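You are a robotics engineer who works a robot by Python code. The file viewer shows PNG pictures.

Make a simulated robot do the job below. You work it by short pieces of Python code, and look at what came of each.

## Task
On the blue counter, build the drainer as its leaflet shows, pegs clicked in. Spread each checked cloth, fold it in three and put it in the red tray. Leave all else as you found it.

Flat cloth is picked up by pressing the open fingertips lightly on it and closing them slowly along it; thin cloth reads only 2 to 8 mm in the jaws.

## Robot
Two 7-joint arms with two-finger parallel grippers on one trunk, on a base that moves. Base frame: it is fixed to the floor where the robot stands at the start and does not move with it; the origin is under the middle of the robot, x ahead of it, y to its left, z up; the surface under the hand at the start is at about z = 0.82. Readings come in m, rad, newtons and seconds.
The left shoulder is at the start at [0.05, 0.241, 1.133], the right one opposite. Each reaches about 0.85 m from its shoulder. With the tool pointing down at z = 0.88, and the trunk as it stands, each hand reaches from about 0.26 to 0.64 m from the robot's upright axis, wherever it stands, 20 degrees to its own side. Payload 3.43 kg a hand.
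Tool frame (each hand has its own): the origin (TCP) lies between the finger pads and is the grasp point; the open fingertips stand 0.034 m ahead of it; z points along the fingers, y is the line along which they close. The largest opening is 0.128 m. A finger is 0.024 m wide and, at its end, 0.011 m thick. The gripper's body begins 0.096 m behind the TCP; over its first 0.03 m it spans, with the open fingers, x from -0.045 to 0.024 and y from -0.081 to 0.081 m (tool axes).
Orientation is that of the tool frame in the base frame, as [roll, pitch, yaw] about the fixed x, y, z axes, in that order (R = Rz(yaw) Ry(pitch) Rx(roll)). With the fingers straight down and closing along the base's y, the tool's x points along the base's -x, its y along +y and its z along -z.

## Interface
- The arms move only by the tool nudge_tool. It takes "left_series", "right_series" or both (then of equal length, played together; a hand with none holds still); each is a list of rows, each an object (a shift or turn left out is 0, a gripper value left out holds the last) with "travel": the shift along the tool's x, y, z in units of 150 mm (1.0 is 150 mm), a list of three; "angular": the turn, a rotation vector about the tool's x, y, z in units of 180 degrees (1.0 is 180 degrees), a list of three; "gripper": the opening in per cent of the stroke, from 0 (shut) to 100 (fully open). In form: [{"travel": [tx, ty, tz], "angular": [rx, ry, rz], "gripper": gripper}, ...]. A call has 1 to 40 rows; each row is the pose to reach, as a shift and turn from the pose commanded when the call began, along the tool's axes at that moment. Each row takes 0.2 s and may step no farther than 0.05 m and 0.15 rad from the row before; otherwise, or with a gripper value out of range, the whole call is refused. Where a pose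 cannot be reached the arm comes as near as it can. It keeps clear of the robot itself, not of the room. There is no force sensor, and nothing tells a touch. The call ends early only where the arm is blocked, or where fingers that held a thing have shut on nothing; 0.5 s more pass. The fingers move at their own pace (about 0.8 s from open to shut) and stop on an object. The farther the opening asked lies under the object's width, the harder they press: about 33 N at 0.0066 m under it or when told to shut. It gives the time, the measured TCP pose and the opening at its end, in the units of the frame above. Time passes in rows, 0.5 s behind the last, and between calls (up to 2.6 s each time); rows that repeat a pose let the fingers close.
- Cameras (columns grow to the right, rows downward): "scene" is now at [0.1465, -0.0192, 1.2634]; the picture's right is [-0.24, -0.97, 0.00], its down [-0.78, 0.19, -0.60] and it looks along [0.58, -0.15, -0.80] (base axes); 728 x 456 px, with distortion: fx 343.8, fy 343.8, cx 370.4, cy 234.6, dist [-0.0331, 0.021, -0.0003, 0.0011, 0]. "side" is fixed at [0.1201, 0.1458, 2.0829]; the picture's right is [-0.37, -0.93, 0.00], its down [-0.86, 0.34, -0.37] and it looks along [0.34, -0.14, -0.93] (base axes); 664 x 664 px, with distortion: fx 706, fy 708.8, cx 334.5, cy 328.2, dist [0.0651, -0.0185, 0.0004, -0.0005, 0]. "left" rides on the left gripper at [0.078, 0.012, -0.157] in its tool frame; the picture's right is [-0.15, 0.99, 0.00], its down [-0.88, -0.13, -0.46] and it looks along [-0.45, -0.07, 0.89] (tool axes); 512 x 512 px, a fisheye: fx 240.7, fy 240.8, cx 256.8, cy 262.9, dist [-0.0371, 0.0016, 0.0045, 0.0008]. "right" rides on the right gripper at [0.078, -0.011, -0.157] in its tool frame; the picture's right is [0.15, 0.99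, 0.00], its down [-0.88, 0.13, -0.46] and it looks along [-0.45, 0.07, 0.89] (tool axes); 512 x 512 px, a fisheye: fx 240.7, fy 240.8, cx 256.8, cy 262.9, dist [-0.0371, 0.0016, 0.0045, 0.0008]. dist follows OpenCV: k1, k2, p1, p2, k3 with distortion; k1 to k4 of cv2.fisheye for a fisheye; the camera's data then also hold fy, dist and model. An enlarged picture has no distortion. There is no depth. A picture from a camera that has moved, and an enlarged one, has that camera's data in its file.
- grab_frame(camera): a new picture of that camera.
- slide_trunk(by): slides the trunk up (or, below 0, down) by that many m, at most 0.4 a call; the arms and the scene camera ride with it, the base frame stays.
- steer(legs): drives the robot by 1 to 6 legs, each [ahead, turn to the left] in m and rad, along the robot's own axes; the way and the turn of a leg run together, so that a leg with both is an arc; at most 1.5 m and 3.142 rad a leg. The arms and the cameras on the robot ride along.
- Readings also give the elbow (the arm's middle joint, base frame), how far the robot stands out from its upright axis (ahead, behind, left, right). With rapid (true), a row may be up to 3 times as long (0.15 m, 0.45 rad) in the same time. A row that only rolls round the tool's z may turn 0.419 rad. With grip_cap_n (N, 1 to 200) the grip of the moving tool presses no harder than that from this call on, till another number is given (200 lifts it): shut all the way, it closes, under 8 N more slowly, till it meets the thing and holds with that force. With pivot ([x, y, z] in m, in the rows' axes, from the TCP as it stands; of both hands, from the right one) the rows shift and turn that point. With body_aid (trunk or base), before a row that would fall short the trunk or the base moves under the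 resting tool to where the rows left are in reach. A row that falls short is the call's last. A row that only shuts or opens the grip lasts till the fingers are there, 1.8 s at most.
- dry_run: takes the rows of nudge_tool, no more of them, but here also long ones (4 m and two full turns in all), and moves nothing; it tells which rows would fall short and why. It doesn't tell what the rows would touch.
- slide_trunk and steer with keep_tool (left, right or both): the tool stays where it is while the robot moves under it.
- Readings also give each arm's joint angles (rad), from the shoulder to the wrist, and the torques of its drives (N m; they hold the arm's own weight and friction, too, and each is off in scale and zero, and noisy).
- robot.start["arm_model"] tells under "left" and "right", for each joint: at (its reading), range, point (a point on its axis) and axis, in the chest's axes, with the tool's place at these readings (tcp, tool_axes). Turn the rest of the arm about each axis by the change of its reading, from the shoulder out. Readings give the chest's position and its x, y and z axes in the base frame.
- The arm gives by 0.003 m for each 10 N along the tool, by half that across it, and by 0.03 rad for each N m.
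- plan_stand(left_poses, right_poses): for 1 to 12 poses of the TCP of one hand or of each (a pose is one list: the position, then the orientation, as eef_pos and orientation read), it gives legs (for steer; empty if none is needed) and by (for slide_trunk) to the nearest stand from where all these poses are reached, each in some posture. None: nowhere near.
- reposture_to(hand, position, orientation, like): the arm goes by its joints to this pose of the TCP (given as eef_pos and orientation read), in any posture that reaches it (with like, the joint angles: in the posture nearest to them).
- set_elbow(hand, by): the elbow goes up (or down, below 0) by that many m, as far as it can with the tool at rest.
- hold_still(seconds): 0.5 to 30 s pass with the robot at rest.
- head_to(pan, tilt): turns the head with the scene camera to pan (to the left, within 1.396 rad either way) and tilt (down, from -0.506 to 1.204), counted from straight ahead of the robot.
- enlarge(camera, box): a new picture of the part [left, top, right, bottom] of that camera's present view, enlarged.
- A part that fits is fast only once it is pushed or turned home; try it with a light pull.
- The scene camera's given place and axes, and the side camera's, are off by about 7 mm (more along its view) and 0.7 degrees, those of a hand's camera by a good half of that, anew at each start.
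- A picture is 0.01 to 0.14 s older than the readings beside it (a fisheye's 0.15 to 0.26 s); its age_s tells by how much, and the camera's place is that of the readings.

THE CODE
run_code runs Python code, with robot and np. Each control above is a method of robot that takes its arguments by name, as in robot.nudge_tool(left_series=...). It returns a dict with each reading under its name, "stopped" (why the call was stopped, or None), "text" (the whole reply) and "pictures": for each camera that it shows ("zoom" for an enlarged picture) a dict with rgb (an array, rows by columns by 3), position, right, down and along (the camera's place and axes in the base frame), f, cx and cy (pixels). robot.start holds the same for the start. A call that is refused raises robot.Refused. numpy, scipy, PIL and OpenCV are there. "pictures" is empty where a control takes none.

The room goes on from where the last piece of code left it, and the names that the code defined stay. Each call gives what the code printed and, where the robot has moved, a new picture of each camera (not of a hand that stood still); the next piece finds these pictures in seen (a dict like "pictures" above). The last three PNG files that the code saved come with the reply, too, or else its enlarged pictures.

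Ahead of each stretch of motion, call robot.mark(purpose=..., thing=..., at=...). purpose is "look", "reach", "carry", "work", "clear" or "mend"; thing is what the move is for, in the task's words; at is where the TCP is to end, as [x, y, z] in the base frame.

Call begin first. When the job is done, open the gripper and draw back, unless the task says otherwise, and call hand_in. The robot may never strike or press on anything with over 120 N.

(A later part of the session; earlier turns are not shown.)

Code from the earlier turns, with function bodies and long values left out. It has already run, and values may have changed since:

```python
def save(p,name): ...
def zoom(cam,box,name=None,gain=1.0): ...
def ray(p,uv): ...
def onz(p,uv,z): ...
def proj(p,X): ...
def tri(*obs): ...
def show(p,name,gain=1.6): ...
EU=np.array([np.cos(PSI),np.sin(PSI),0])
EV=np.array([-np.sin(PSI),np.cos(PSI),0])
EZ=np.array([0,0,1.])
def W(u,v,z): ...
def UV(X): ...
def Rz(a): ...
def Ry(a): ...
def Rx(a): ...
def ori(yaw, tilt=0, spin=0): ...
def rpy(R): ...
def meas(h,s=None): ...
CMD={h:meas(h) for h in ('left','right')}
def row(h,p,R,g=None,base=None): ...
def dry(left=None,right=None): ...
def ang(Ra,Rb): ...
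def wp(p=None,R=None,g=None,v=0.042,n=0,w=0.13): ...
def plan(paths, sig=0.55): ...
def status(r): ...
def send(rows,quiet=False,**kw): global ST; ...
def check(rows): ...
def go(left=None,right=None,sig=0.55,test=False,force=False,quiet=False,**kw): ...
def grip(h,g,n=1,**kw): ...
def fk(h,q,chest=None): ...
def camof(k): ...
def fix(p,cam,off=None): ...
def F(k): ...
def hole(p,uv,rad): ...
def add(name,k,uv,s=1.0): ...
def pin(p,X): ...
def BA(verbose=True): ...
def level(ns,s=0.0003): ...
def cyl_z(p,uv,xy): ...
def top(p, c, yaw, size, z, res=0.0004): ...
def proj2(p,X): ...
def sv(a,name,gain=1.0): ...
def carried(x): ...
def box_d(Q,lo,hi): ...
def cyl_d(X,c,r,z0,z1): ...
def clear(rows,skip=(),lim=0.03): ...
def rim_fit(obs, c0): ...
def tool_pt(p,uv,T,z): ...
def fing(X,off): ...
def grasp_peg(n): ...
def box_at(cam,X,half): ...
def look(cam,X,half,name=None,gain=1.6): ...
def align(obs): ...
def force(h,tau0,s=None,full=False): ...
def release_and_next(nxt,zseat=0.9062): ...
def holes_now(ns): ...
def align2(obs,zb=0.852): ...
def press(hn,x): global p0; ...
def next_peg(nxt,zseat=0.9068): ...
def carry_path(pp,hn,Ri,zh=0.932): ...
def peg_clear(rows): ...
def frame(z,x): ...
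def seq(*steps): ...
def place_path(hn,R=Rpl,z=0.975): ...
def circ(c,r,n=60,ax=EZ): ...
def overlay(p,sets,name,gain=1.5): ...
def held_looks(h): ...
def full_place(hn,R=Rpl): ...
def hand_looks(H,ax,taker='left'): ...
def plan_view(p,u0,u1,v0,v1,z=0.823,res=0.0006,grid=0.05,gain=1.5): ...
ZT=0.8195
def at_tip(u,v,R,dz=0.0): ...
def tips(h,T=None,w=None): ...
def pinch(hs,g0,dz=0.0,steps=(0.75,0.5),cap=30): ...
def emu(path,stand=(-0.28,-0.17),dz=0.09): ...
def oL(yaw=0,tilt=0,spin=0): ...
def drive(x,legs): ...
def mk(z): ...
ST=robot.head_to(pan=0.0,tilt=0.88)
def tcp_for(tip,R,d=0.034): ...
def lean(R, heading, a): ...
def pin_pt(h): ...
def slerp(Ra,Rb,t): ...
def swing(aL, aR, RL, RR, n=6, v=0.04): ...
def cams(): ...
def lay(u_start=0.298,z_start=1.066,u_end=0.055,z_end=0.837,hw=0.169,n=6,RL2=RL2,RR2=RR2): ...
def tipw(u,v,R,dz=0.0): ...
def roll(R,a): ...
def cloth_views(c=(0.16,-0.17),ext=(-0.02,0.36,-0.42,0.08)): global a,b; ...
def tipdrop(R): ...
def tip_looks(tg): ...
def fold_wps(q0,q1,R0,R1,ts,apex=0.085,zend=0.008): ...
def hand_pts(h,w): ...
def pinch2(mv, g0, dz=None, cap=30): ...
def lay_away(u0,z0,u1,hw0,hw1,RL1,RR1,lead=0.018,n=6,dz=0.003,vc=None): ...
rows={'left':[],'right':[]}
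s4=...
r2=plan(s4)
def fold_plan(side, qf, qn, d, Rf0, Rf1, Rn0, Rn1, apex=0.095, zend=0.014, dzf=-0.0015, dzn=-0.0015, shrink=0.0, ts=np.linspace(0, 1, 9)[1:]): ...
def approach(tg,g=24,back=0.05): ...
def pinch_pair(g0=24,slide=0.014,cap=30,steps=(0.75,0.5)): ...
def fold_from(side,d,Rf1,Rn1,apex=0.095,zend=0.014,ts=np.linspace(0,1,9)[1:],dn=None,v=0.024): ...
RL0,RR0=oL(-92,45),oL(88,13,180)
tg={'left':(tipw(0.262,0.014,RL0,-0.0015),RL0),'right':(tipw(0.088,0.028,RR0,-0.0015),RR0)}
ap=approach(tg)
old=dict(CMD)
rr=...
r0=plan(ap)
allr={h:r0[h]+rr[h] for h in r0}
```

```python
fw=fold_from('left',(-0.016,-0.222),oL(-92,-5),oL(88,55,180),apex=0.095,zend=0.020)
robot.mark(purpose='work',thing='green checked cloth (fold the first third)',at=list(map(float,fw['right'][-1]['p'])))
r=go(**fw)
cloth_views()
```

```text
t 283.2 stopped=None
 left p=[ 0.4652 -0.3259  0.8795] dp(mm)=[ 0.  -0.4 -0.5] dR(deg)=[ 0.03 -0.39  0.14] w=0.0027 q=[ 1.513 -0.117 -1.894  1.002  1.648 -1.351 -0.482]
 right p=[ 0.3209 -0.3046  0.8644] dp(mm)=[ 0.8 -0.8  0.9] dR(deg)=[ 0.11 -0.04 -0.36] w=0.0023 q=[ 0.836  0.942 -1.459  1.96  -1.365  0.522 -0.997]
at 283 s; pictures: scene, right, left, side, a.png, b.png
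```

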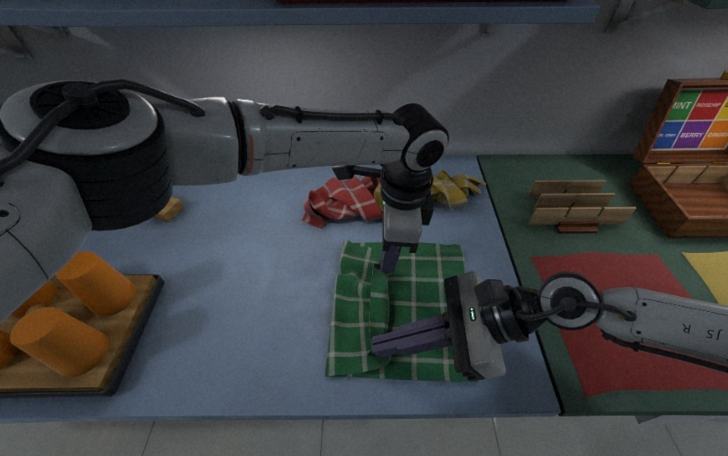

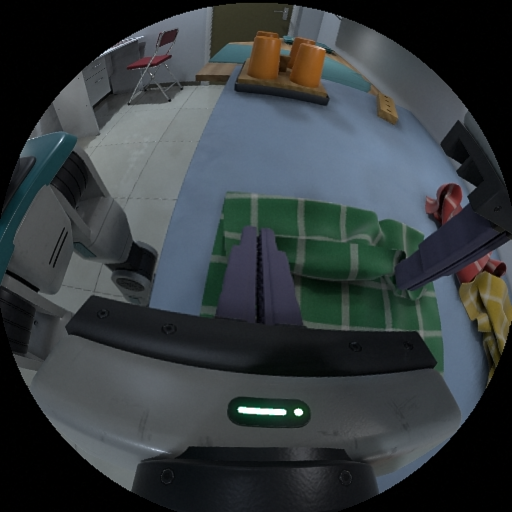

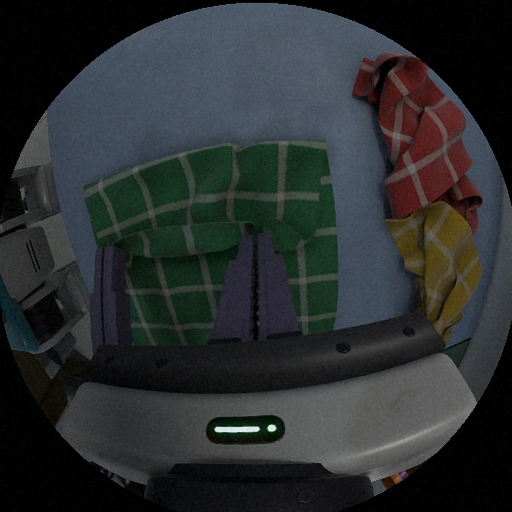

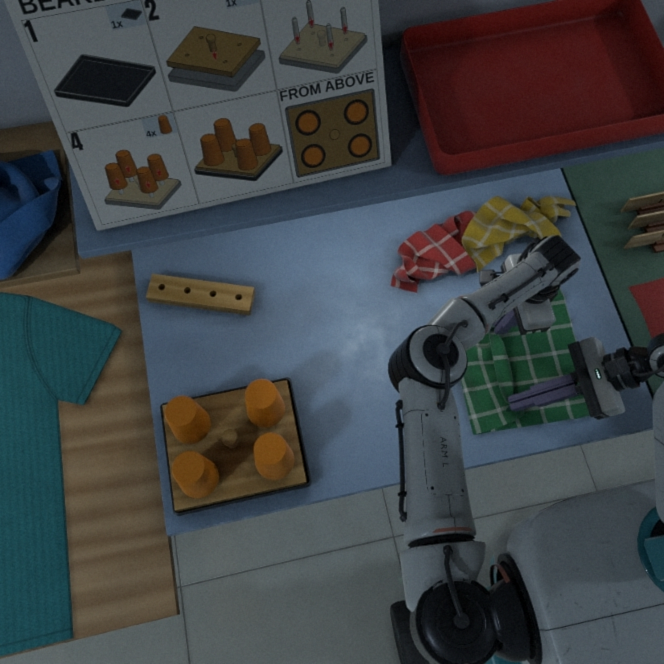

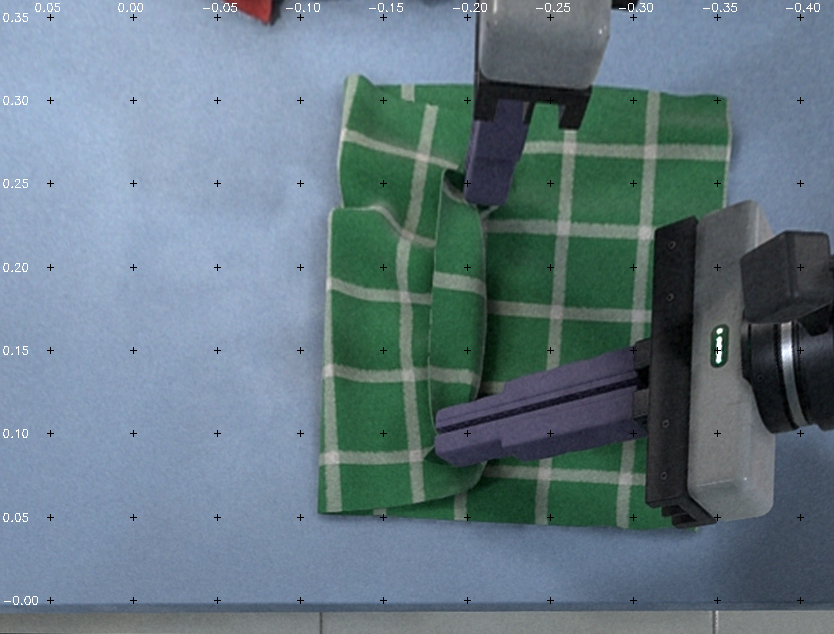

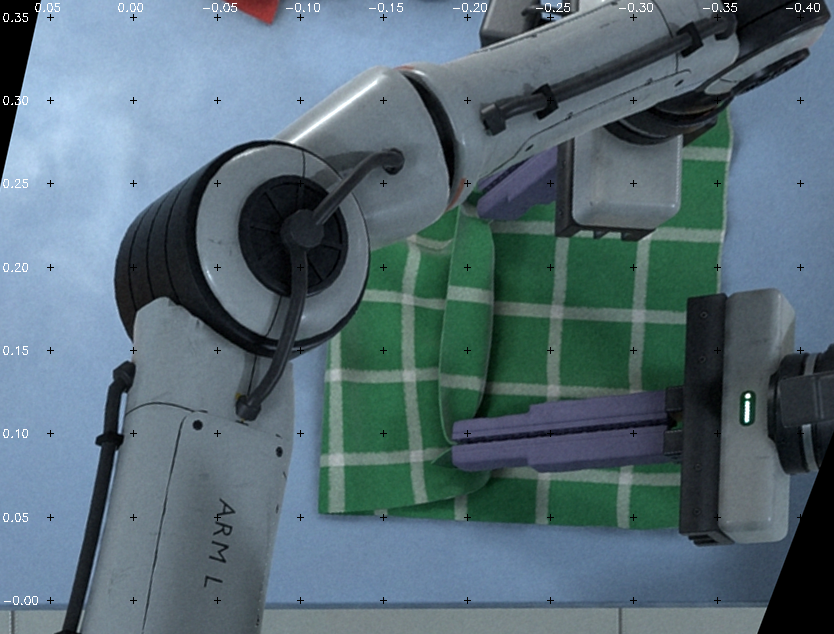

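```python
def tipof(h): return CMD[h][0]+0.030*CMD[h][1][:,2]
print(UV(tipof('left')),UV(tipof('right')))
def mv(h,du,dv,dz,R,v=0.02,g=None): return wp(tipof(h)+du*EU+dv*EV+dz*EZ-0.030*R[:,2],R,g,v=v)
for el,er in ((-18,70),(-14,68),(-10,65)):
    s={'left':[mv('left',0.001,0.022,0.045,oL(-92,-5)),mv('left',0.003,0.045,0.062,oL(-92,-6)),mv('left',0.002,0.034,0.032,oL(-92,el))],
       'right':[mv('right',0.001,0.022,0.045,oL(88,60,180)),mv('right',0.003,0.045,0.062,oL(88,64,180)),mv('right',0.002,0.034,0.032,oL(88,er,180))]}
    rr=go(**s,test=True);clear(rr,lim=0.06)
```

```text
[ 0.2319 -0.2121  0.8502] [ 0.086  -0.1915  0.8463]
8 rows: every row is in reach
clearance: {'l:counter': (0.03, 0), 'l:shelf': (0.047, 4), 'r:counter': (0.019, 0), 'b:hands': (0.04, 0)}
8 rows: every row is in reach
clearance: {'l:counter': (0.029, 0), 'l:shelf': (0.047, 4), 'r:counter': (0.019, 0), 'b:hands': (0.039, 0)}
8 rows: every row is in reach
clearance: {'l:counter': (0.029, 0), 'l:shelf': (0.047, 4), 'r:counter': (0.018, 0), 'b:hands': (0.039, 0)}
at 283 s; pictures: scene, side
```

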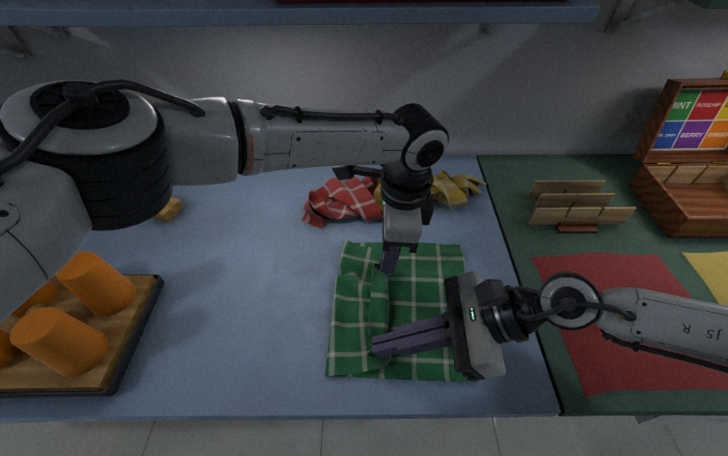

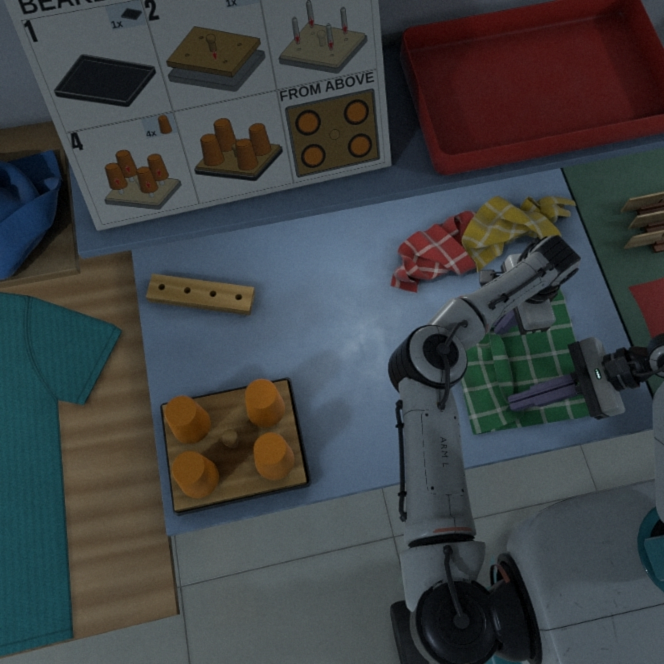

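```python
print(status(ST))
el,er=-18,70
s={'left':[mv('left',0.001,0.022,0.045,oL(-92,-5)),mv('left',0.003,0.045,0.062,oL(-92,-6)),mv('left',0.002,0.034,0.032,oL(-92,el))],
   'right':[mv('right',0.001,0.022,0.045,oL(88,60,180)),mv('right',0.003,0.045,0.062,oL(88,64,180)),mv('right',0.002,0.034,0.032,oL(88,er,180))]}
robot.mark(purpose='work',thing='green checked cloth (fold the first third)',at=list(map(float,s['right'][-1]['p'])))
r=go(**s,sig=0.4)
cloth_views()
look('right',W(0.16,-0.15,0.85),110,'c.png',1.6)
```

```text
t 283.2 stopped=None
 left p=[ 0.4652 -0.3259  0.8795] dp(mm)=[ 0.  -0.4 -0.5] dR(deg)=[ 0.03 -0.39  0.14] w=0.0027 q=[ 1.513 -0.117 -1.894  1.002  1.648 -1.351 -0.482]
 right p=[ 0.3209 -0.3046  0.8644] dp(mm)=[ 0.8 -0.8  0.9] dR(deg)=[ 0.11 -0.04 -0.36] w=0.0023 q=[ 0.836  0.942 -1.459  1.96  -1.365  0.522 -0.997]
t 285.2 stopped=None
 left p=[ 0.4713 -0.2988  0.9103] dp(mm)=[ 0.1 -0.1 -0.4] dR(deg)=[-0.05 -0.19  0.17] w=0.0027 q=[ 1.583 -0.209 -1.96   0.916  1.67  -1.545 -0.494]
 right p=[ 0.3269 -0.2739  0.8888] dp(mm)=[0.1 0.2 0.2] dR(deg)=[ 0.05  0.16 -0.11] w=0.0023 q=[ 0.595  0.871 -1.225  1.881 -1.007  0.541 -1.424]
at 285 s; pictures: scene, right, left, side, a.png, b.png, c.png
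```

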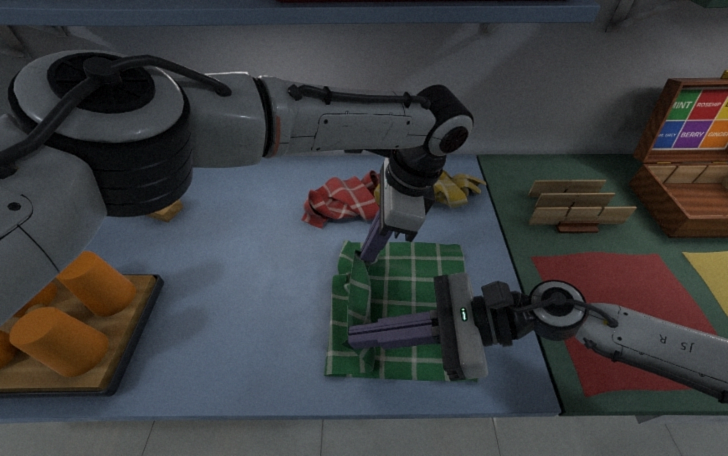

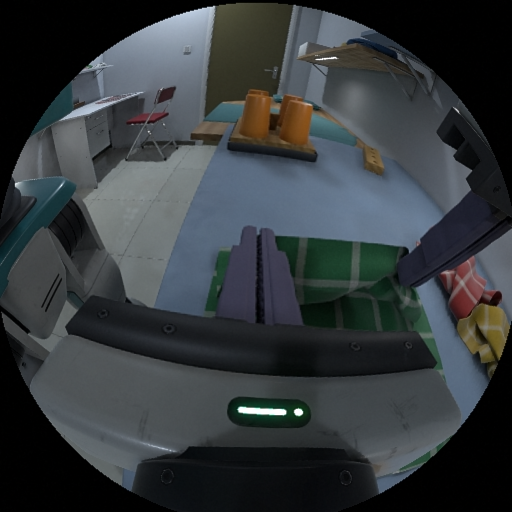

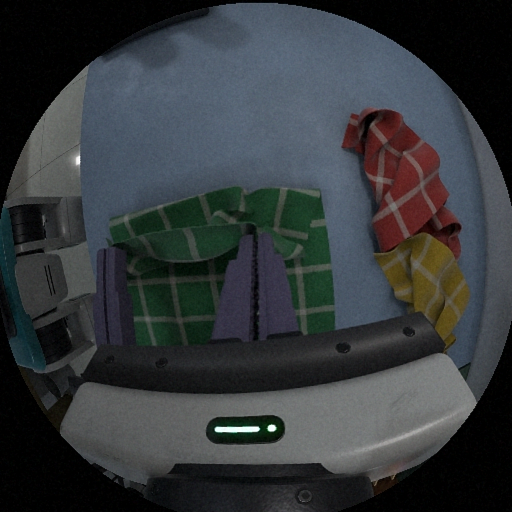

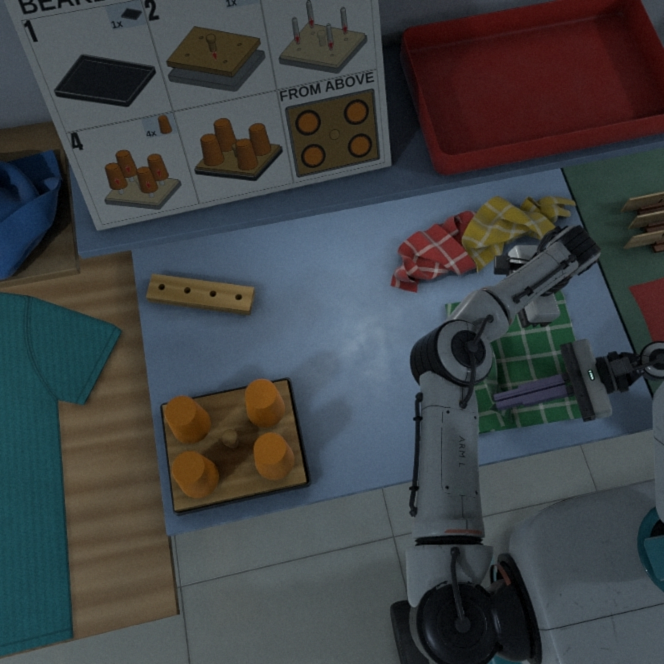

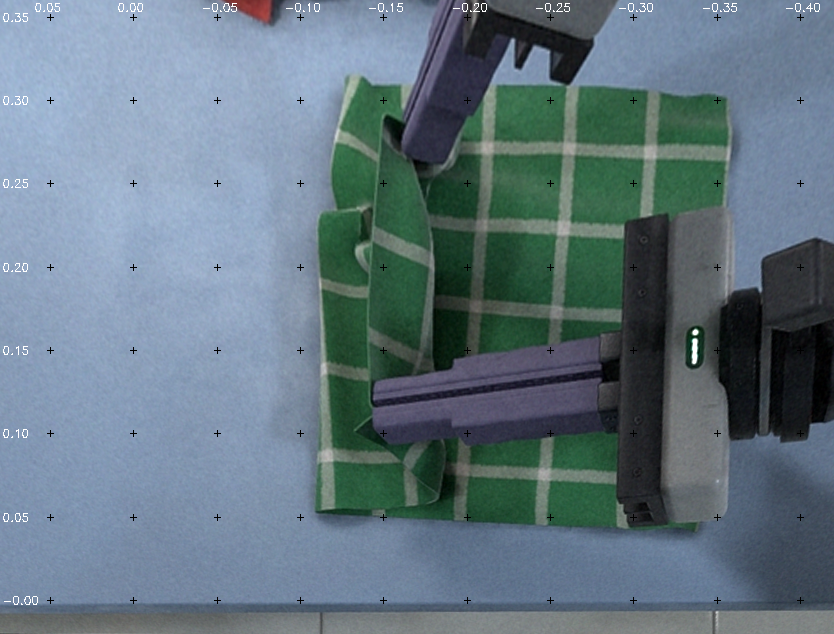

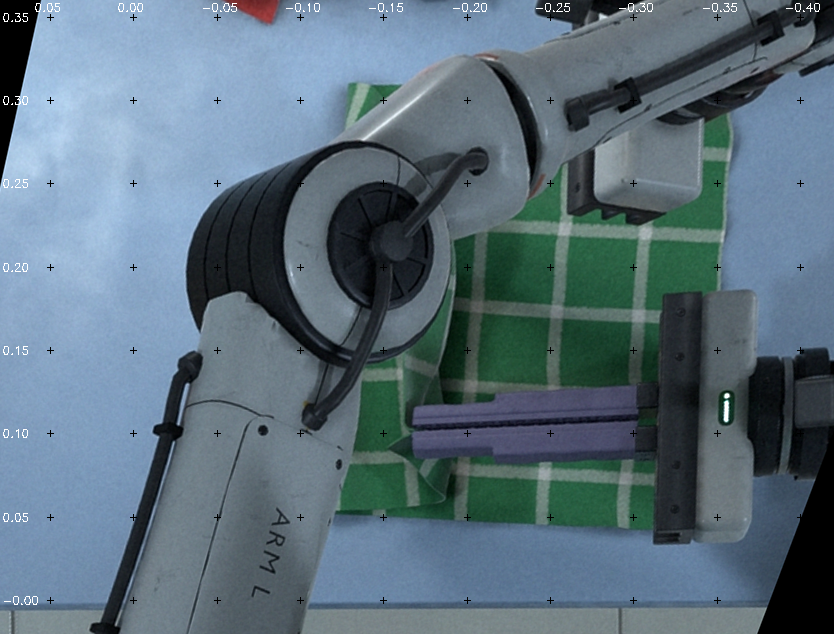

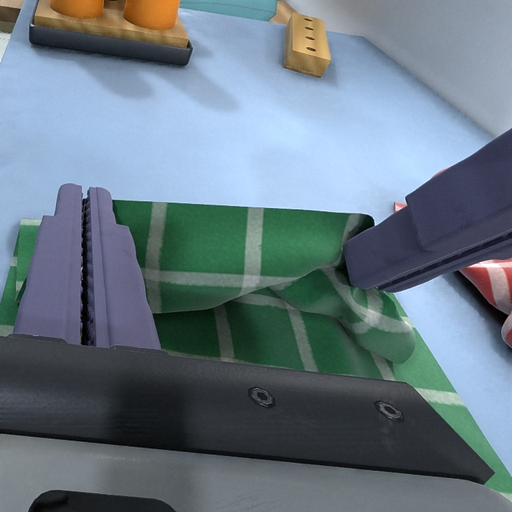

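```python
print(status(ST))
tl0,tr0=UV(tipof('left')),UV(tipof('right'));print(tl0,tr0)
OFFLR=np.array([0.146,-0.0206])
def pair(un,vn,h,RL,RR,v=0.03,off=None,near='right'):
    # tip of the near hand at (un,vn), h above the counter; the far hand beside it
    off=OFFLR if off is None else off;o={}
    for hd,R in (('left',RL),('right',RR)):
        q=np.array([un,vn])+(0 if hd==near else off)
        o[hd]=wp(W(q[0],q[1],ZT+h)-0.030*R[:,2],R,v=v)
    return o
def pairs(*ps): return {h:[p[h] for p in ps] for h in ('left','right')}
z1=pairs(pair(0.087,-0.150,0.13,oL(-92,0),oL(88,60,180)),pair(0.084,-0.185,0.226,oL(-92,18),oL(88,45,180)))
z2=pairs(pair(0.082,-0.225,0.195,oL(-92,22),oL(88,42,180)),pair(0.078,-0.315,0.095,oL(-92,32),oL(88,35,180)))
z3=pairs(pair(0.080,-0.275,0.062,oL(-92,35),oL(88,30,180)),pair(0.083,-0.2245,0.014,oL(-92,38),oL(88,22,180)))
rr=seq(z1,z2,z3);print(len(rr['left']),check(rr));clear(rr,skip=('counter',),lim=0.07)
```

```text
t 285.2 stopped=None
 left p=[ 0.4713 -0.2988  0.9103] dp(mm)=[ 0.1 -0.1 -0.4] dR(deg)=[-0.05 -0.19  0.17] w=0.0027 q=[ 1.583 -0.209 -1.96   0.916  1.67  -1.545 -0.494]
 right p=[ 0.3269 -0.2739  0.8888] dp(mm)=[0.1 0.2 0.2] dR(deg)=[ 0.05  0.16 -0.11] w=0.0023 q=[ 0.595  0.871 -1.225  1.881 -1.007  0.541 -1.424]
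[ 0.2339 -0.1781  0.8822] [ 0.088  -0.1575  0.8783]
22 every row is in reach
clearance: {'l:shelf': (0.018, 6), 'b:hands': (0.047, 0)}
at 285 s; pictures: scene, side
```

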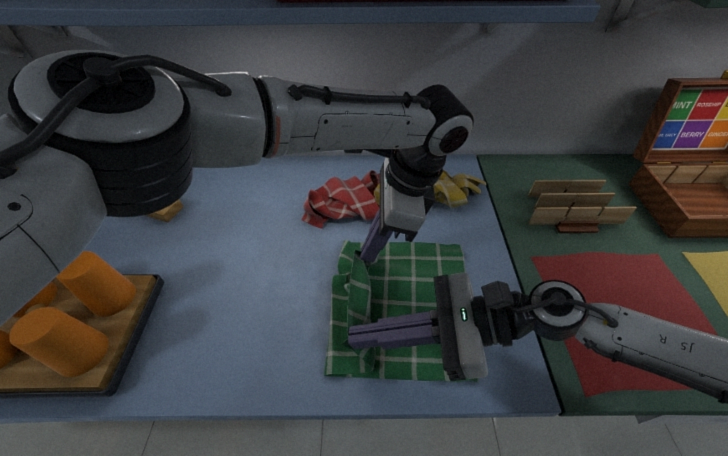

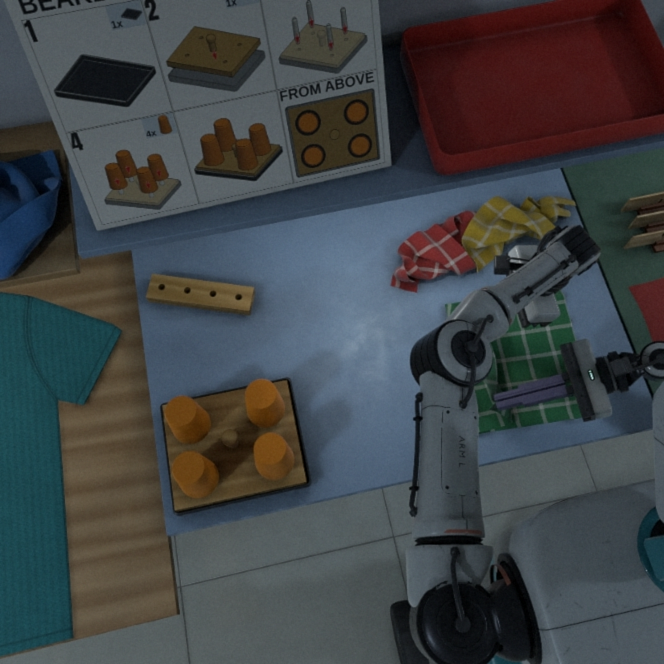

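```python
z1=pairs(pair(0.087,-0.150,0.13,lean(oL(-92,0),0,3),oL(88,60,180)),pair(0.084,-0.185,0.226,lean(oL(-92,18),0,8),oL(88,45,180)))
rr=go(**z1,test=True);clear(rr,skip=('counter',),lim=0.07)
robot.mark(purpose='work',thing='green checked cloth (fold it in three)',at=list(map(float,z1['right'][-1]['p'])))
r=go(**z1)
cloth_views()
look('scene',W(0.16,-0.2,0.92),130,'c.png',1.6)
```

```text
8 rows: every row is in reach
clearance: {'l:shelf': (0.038, 5), 'b:hands': (0.047, 0)}
t 287.2 stopped=None
 left p=[ 0.4626 -0.3076  1.0738] dp(mm)=[-0.  -1.1  0. ] dR(deg)=[-0.23  0.21 -0.12] w=0.0027 q=[ 1.792  0.328 -1.635  1.534  1.785 -1.244 -0.431]
 right p=[ 0.3203 -0.2937  1.0669] dp(mm)=[0.5 0.  0.2] dR(deg)=[-0.01  0.07  0.13] w=0.0023 q=[ 1.422  0.941 -1.363  2.243 -1.37   0.934 -0.302]
at 288 s; pictures: scene, right, left, side, a.png, b.png, c.png
```

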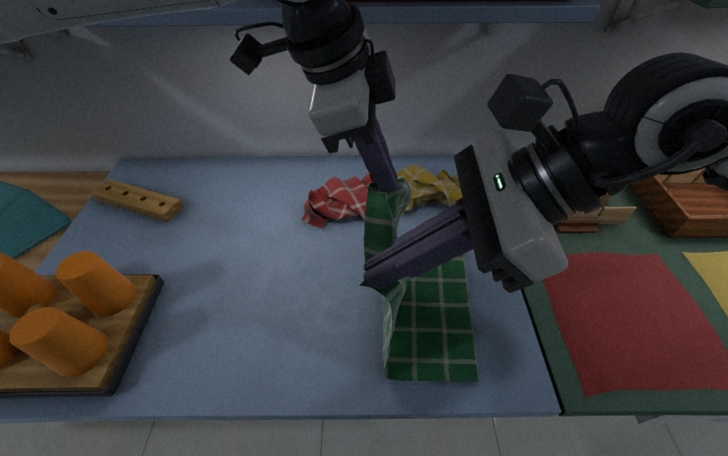

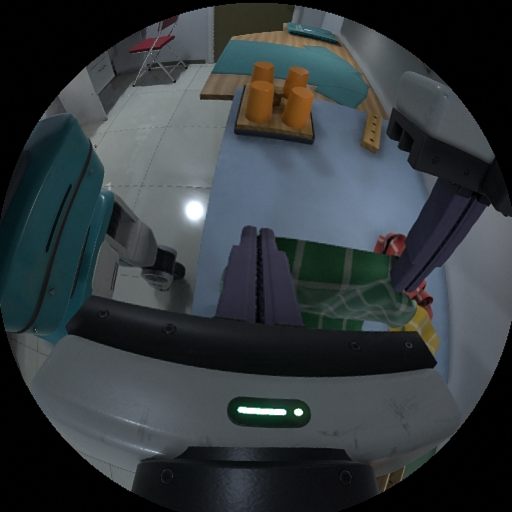

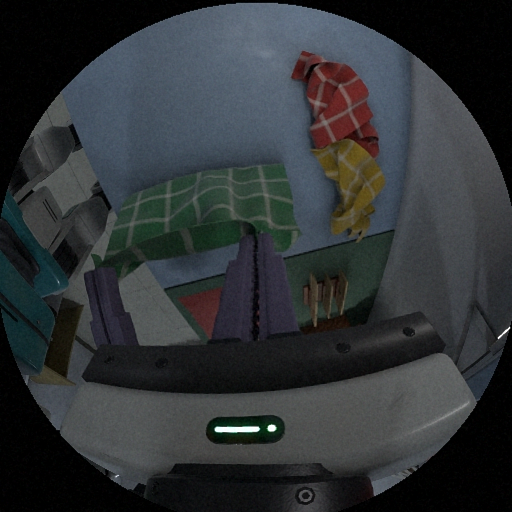

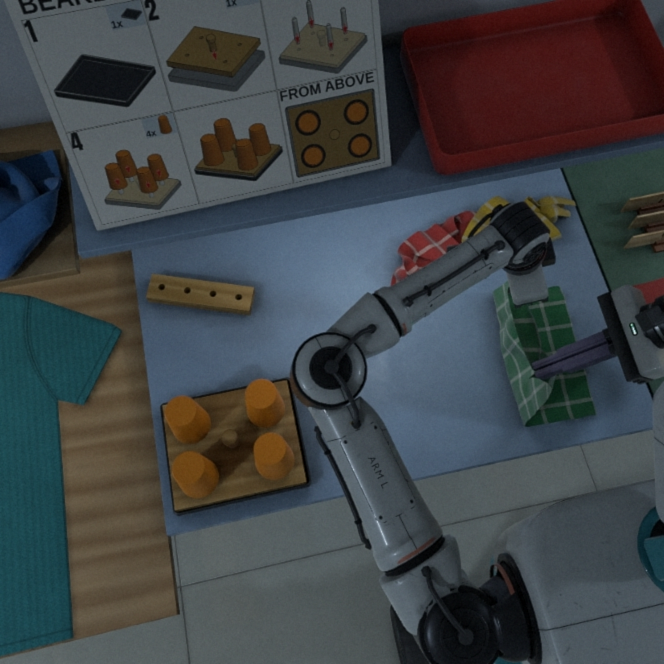

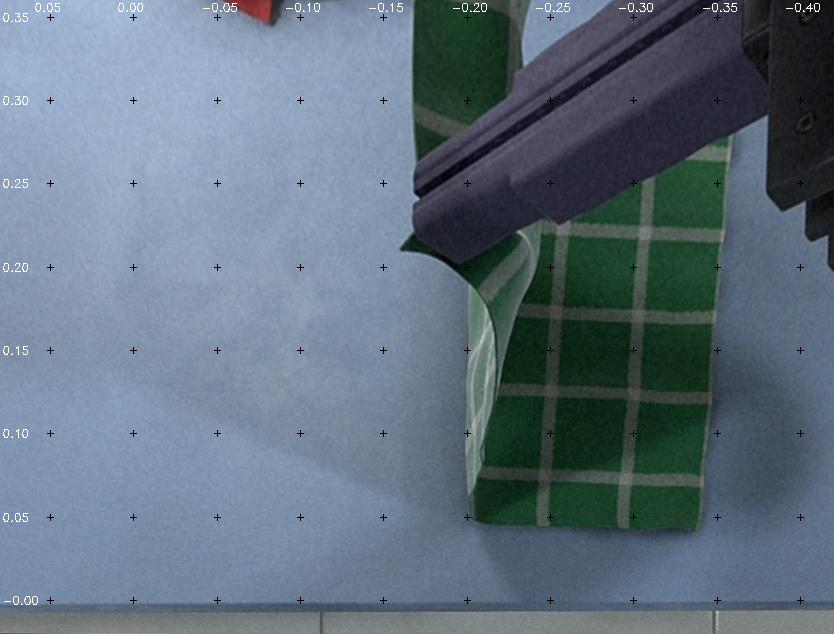

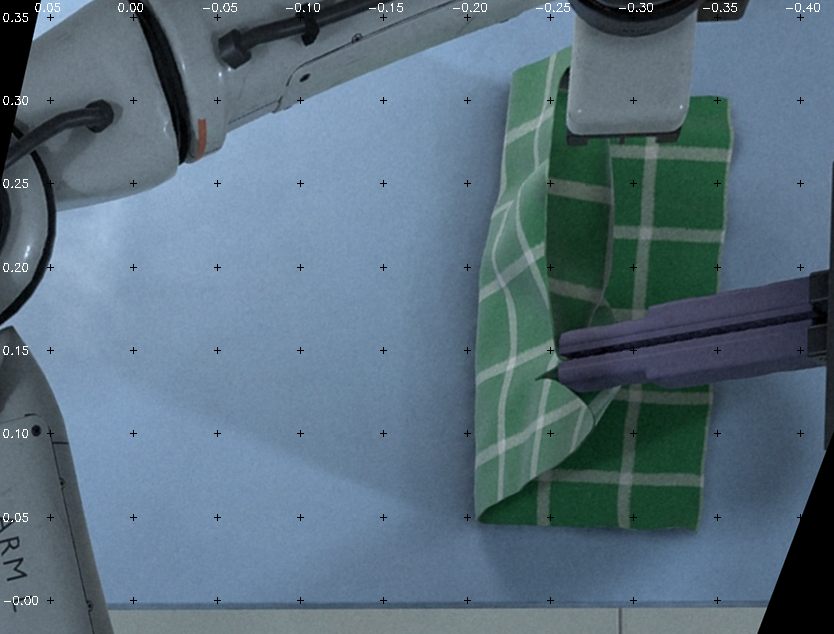

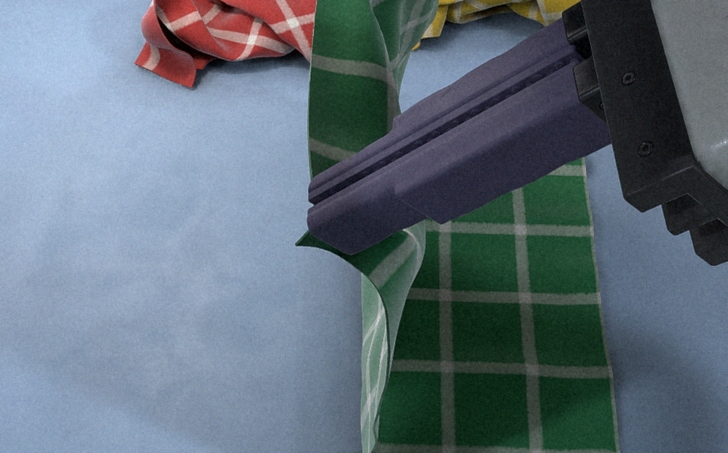

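```python
z2=pairs(pair(0.082,-0.228,0.207,lean(oL(-92,22),0,7),oL(88,42,180)),pair(0.078,-0.320,0.092,lean(oL(-92,32),0,2),oL(88,35,180)))
rr=go(**z2,test=True);clear(rr,skip=('counter',),lim=0.07)
robot.mark(purpose='work',thing='green checked cloth (fold it in three)',at=list(map(float,z2['right'][-1]['p'])))
r=go(**z2)
cloth_views()
look('scene',W(0.16,-0.29,0.86),110,'c.png',1.6)
```

```text
9 rows: every row is in reach
clearance: {'l:shelf': (0.04, 0), 'b:hands': (0.055, 0)}
t 290.4 stopped=None
 left p=[ 0.4397 -0.4344  0.9364] dp(mm)=[-0.1 -1.5 -0.5] dR(deg)=[ 0.17 -0.26  0.24] w=0.0027 q=[ 1.436  0.052 -1.662  1.215  1.719 -0.922 -0.536]
 right p=[ 0.2942 -0.4222  0.9356] dp(mm)=[ 0.8 -0.  -0.5] dR(deg)=[-0.01 -0.07  0.12] w=0.0023 q=[ 1.203  1.255 -1.508  2.197 -1.431  0.916 -0.744]
at 290 s; pictures: scene, right, left, side, a.png, b.png, c.png
```

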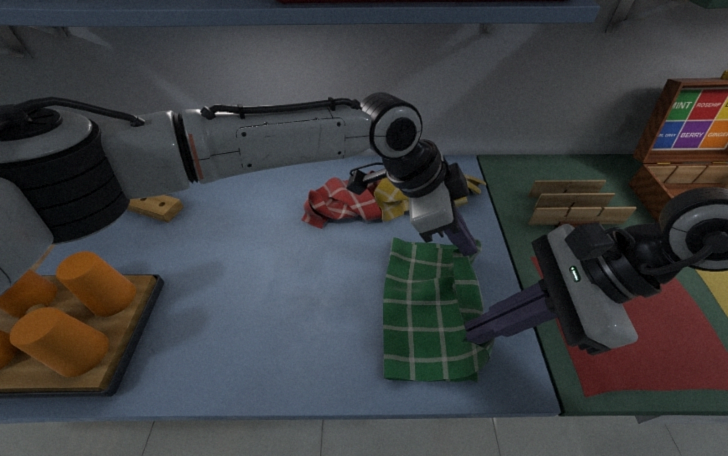

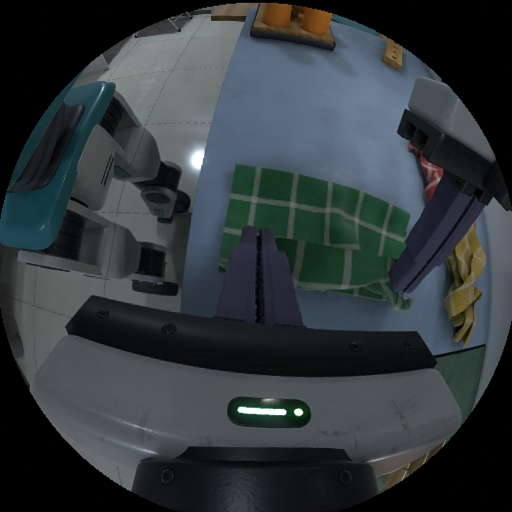

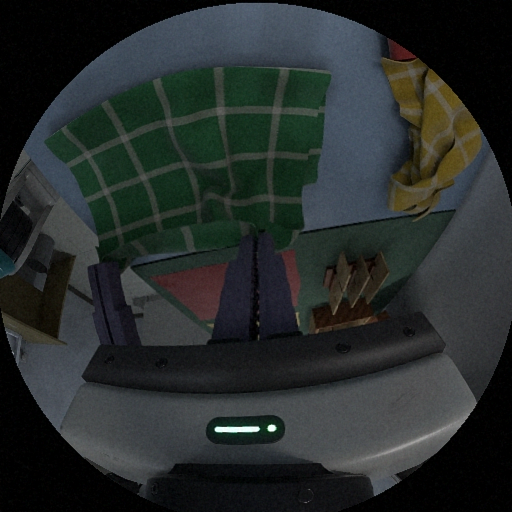

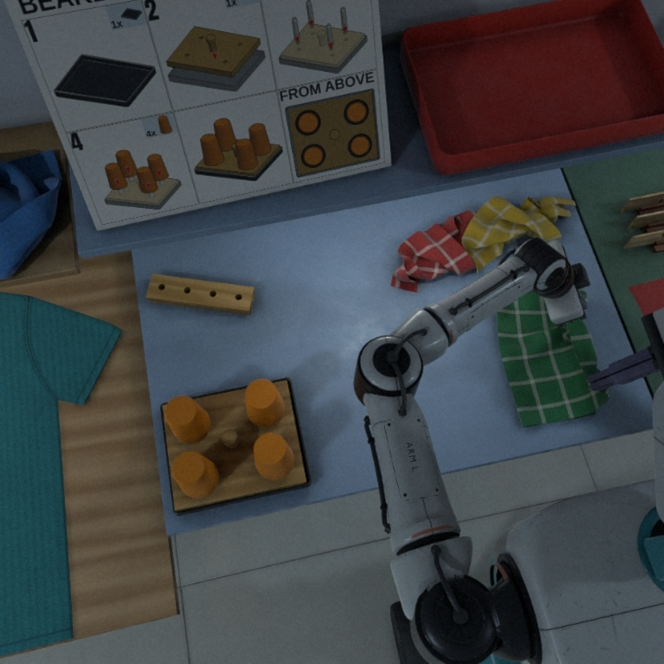

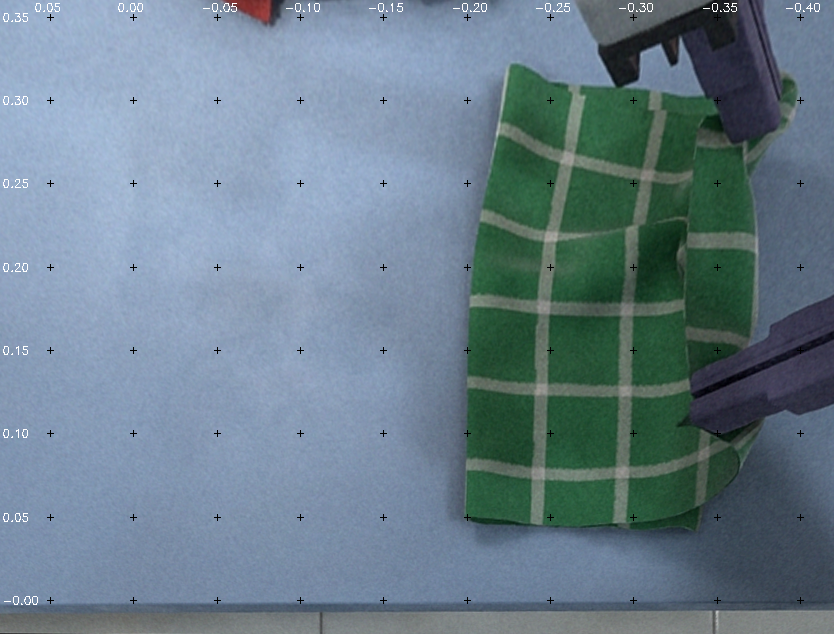

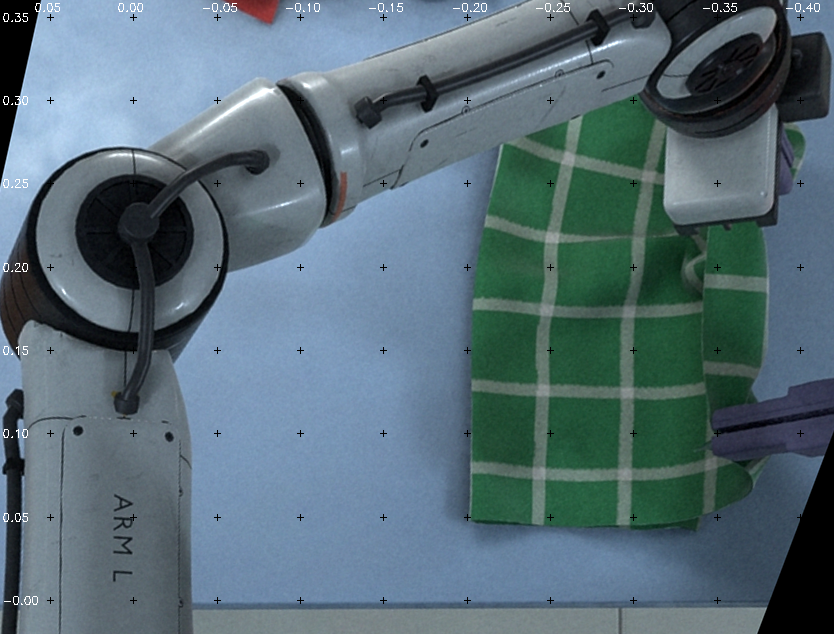

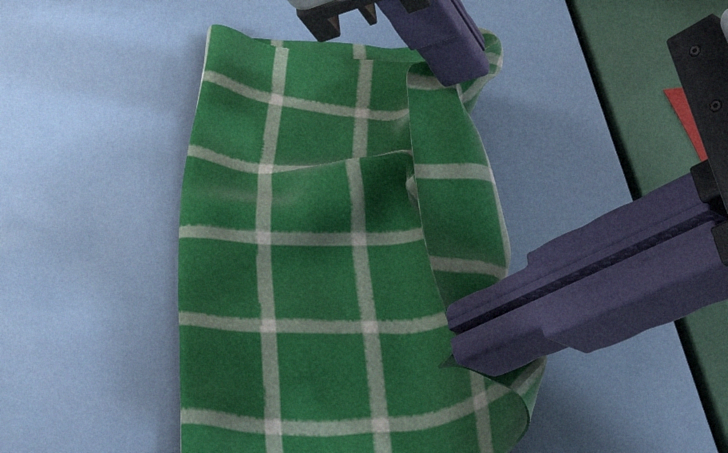

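```python
z3=pairs(pair(0.076,-0.356,0.090,lean(oL(-92,36),0,1),oL(88,33,180),v=0.02))
rr=go(**z3,test=True);clear(rr,skip=('counter',),lim=0.07)
robot.mark(purpose='work',thing='green checked cloth (fold it in three)',at=list(map(float,z3['right'][-1]['p'])))
r=go(**z3)
cloth_views(c=(0.16,-0.28),ext=(-0.02,0.36,-0.44,-0.1))
```

```text
4 rows: every row is in reach
clearance: {'b:hands': (0.067, 0)}
t 291.8 stopped=None
 left p=[ 0.433  -0.4676  0.933 ] dp(mm)=[ 0.  -1.1 -0.8] dR(deg)=[-0.13  0.07  0.24] w=0.0027 q=[ 1.379 -0.019 -1.616  1.115  1.738 -0.89  -0.593]
 right p=[ 0.2864 -0.4567  0.9342] dp(mm)=[ 0.5 -0.1 -0.5] dR(deg)=[ 0.17 -0.05  0.05] w=0.0023 q=[ 1.196  1.339 -1.492  2.18  -1.377  0.962 -0.848]
at 292 s; pictures: scene, right, left, side, a.png, b.png
```

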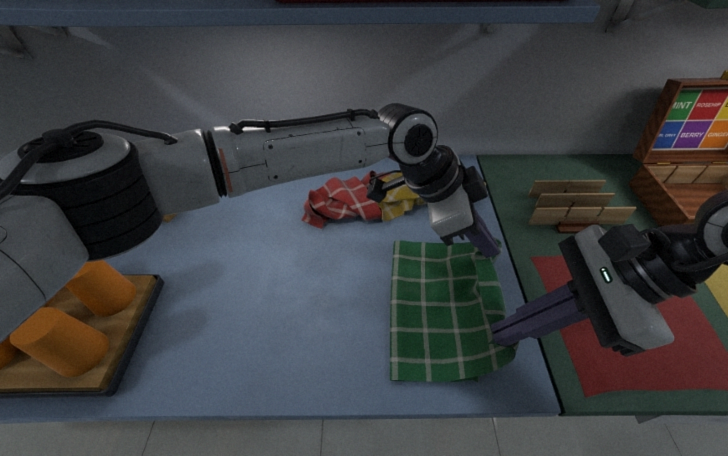

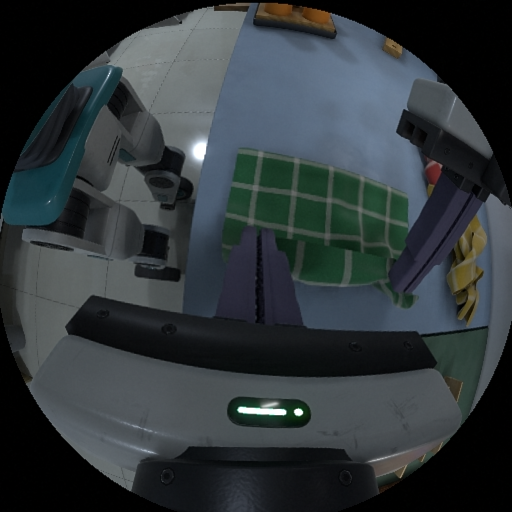

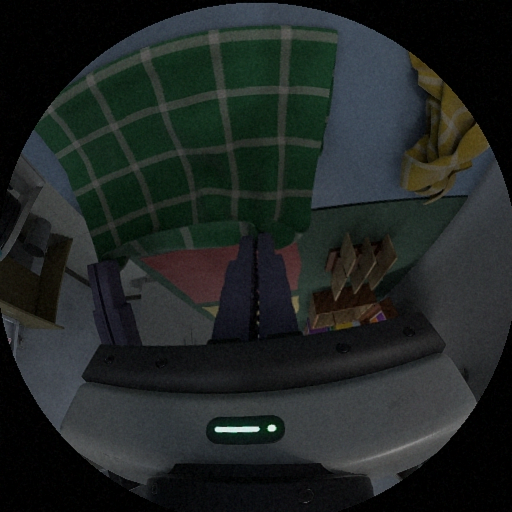

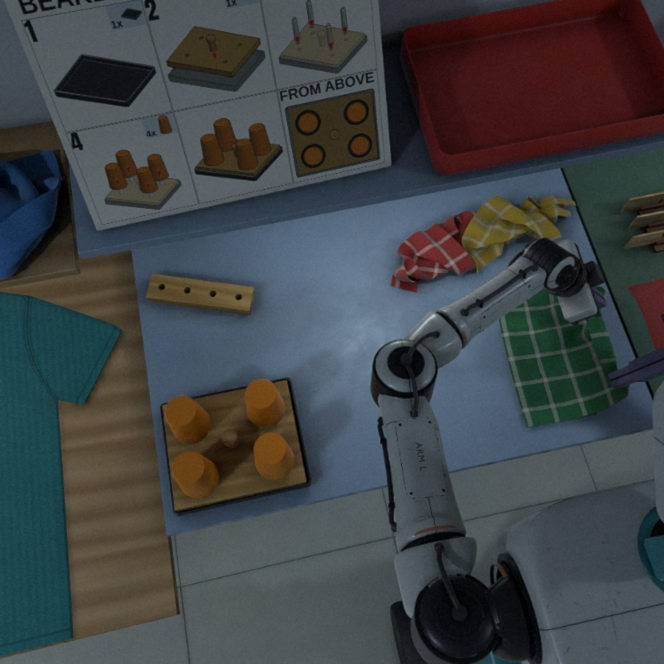

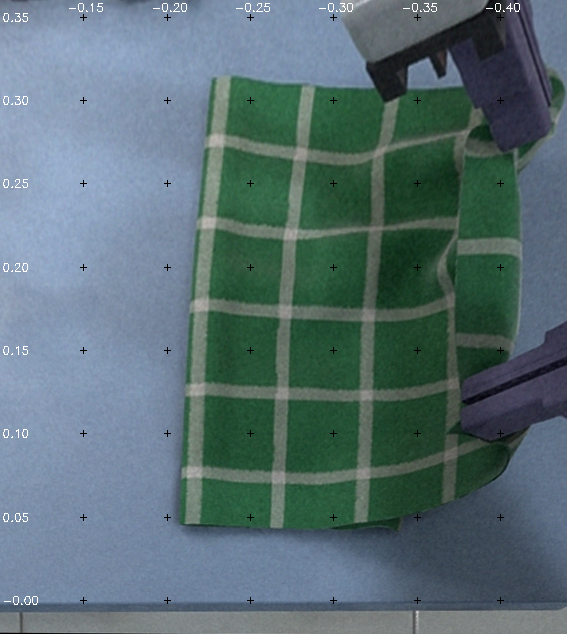

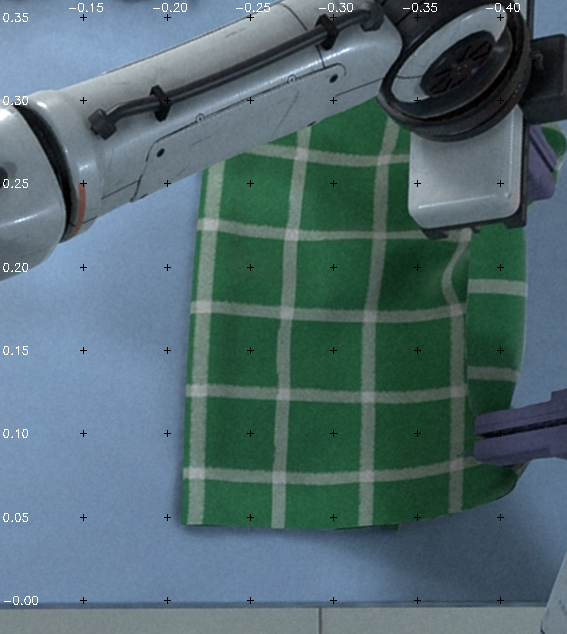

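```python
z4=pairs(pair(0.079,-0.315,0.088,oL(-92,38),oL(88,30,180),v=0.024),pair(0.081,-0.262,0.052,oL(-92,40),oL(88,24,180),v=0.022),pair(0.083,-0.2245,0.017,oL(-92,42),oL(88,18,180),v=0.018))
rr=go(**z4,test=True);clear(rr,lim=0.07)
robot.mark(purpose='work',thing='green checked cloth (fold it in three)',at=list(map(float,z4['right'][-1]['p'])))
r=go(**z4)
cloth_views(c=(0.16,-0.28),ext=(-0.02,0.36,-0.44,-0.1))
```

```text
10 rows: every row is in reach
clearance: {'l:counter': (0.005, 9), 'r:counter': (0.009, 9), 'b:hands': (0.052, 9)}
t 294.2 stopped=None
 left p=[ 0.4613 -0.3359  0.8585] dp(mm)=[-0.1 -0.5 -0.3] dR(deg)=[ 0.09 -0.17  0.08] w=0.0027 q=[ 1.182  0.365 -1.576  1.29   1.843 -0.803 -0.942]
 right p=[ 0.315  -0.321   0.8649] dp(mm)=[ 0.1 -0.1 -0.1] dR(deg)=[-0.19 -0.05  0.15] w=0.0023 q=[ 1.213  0.689 -1.639  2.068 -1.915  1.14  -0.134]
at 294 s; pictures: scene, right, left, side, a.png, b.png
```

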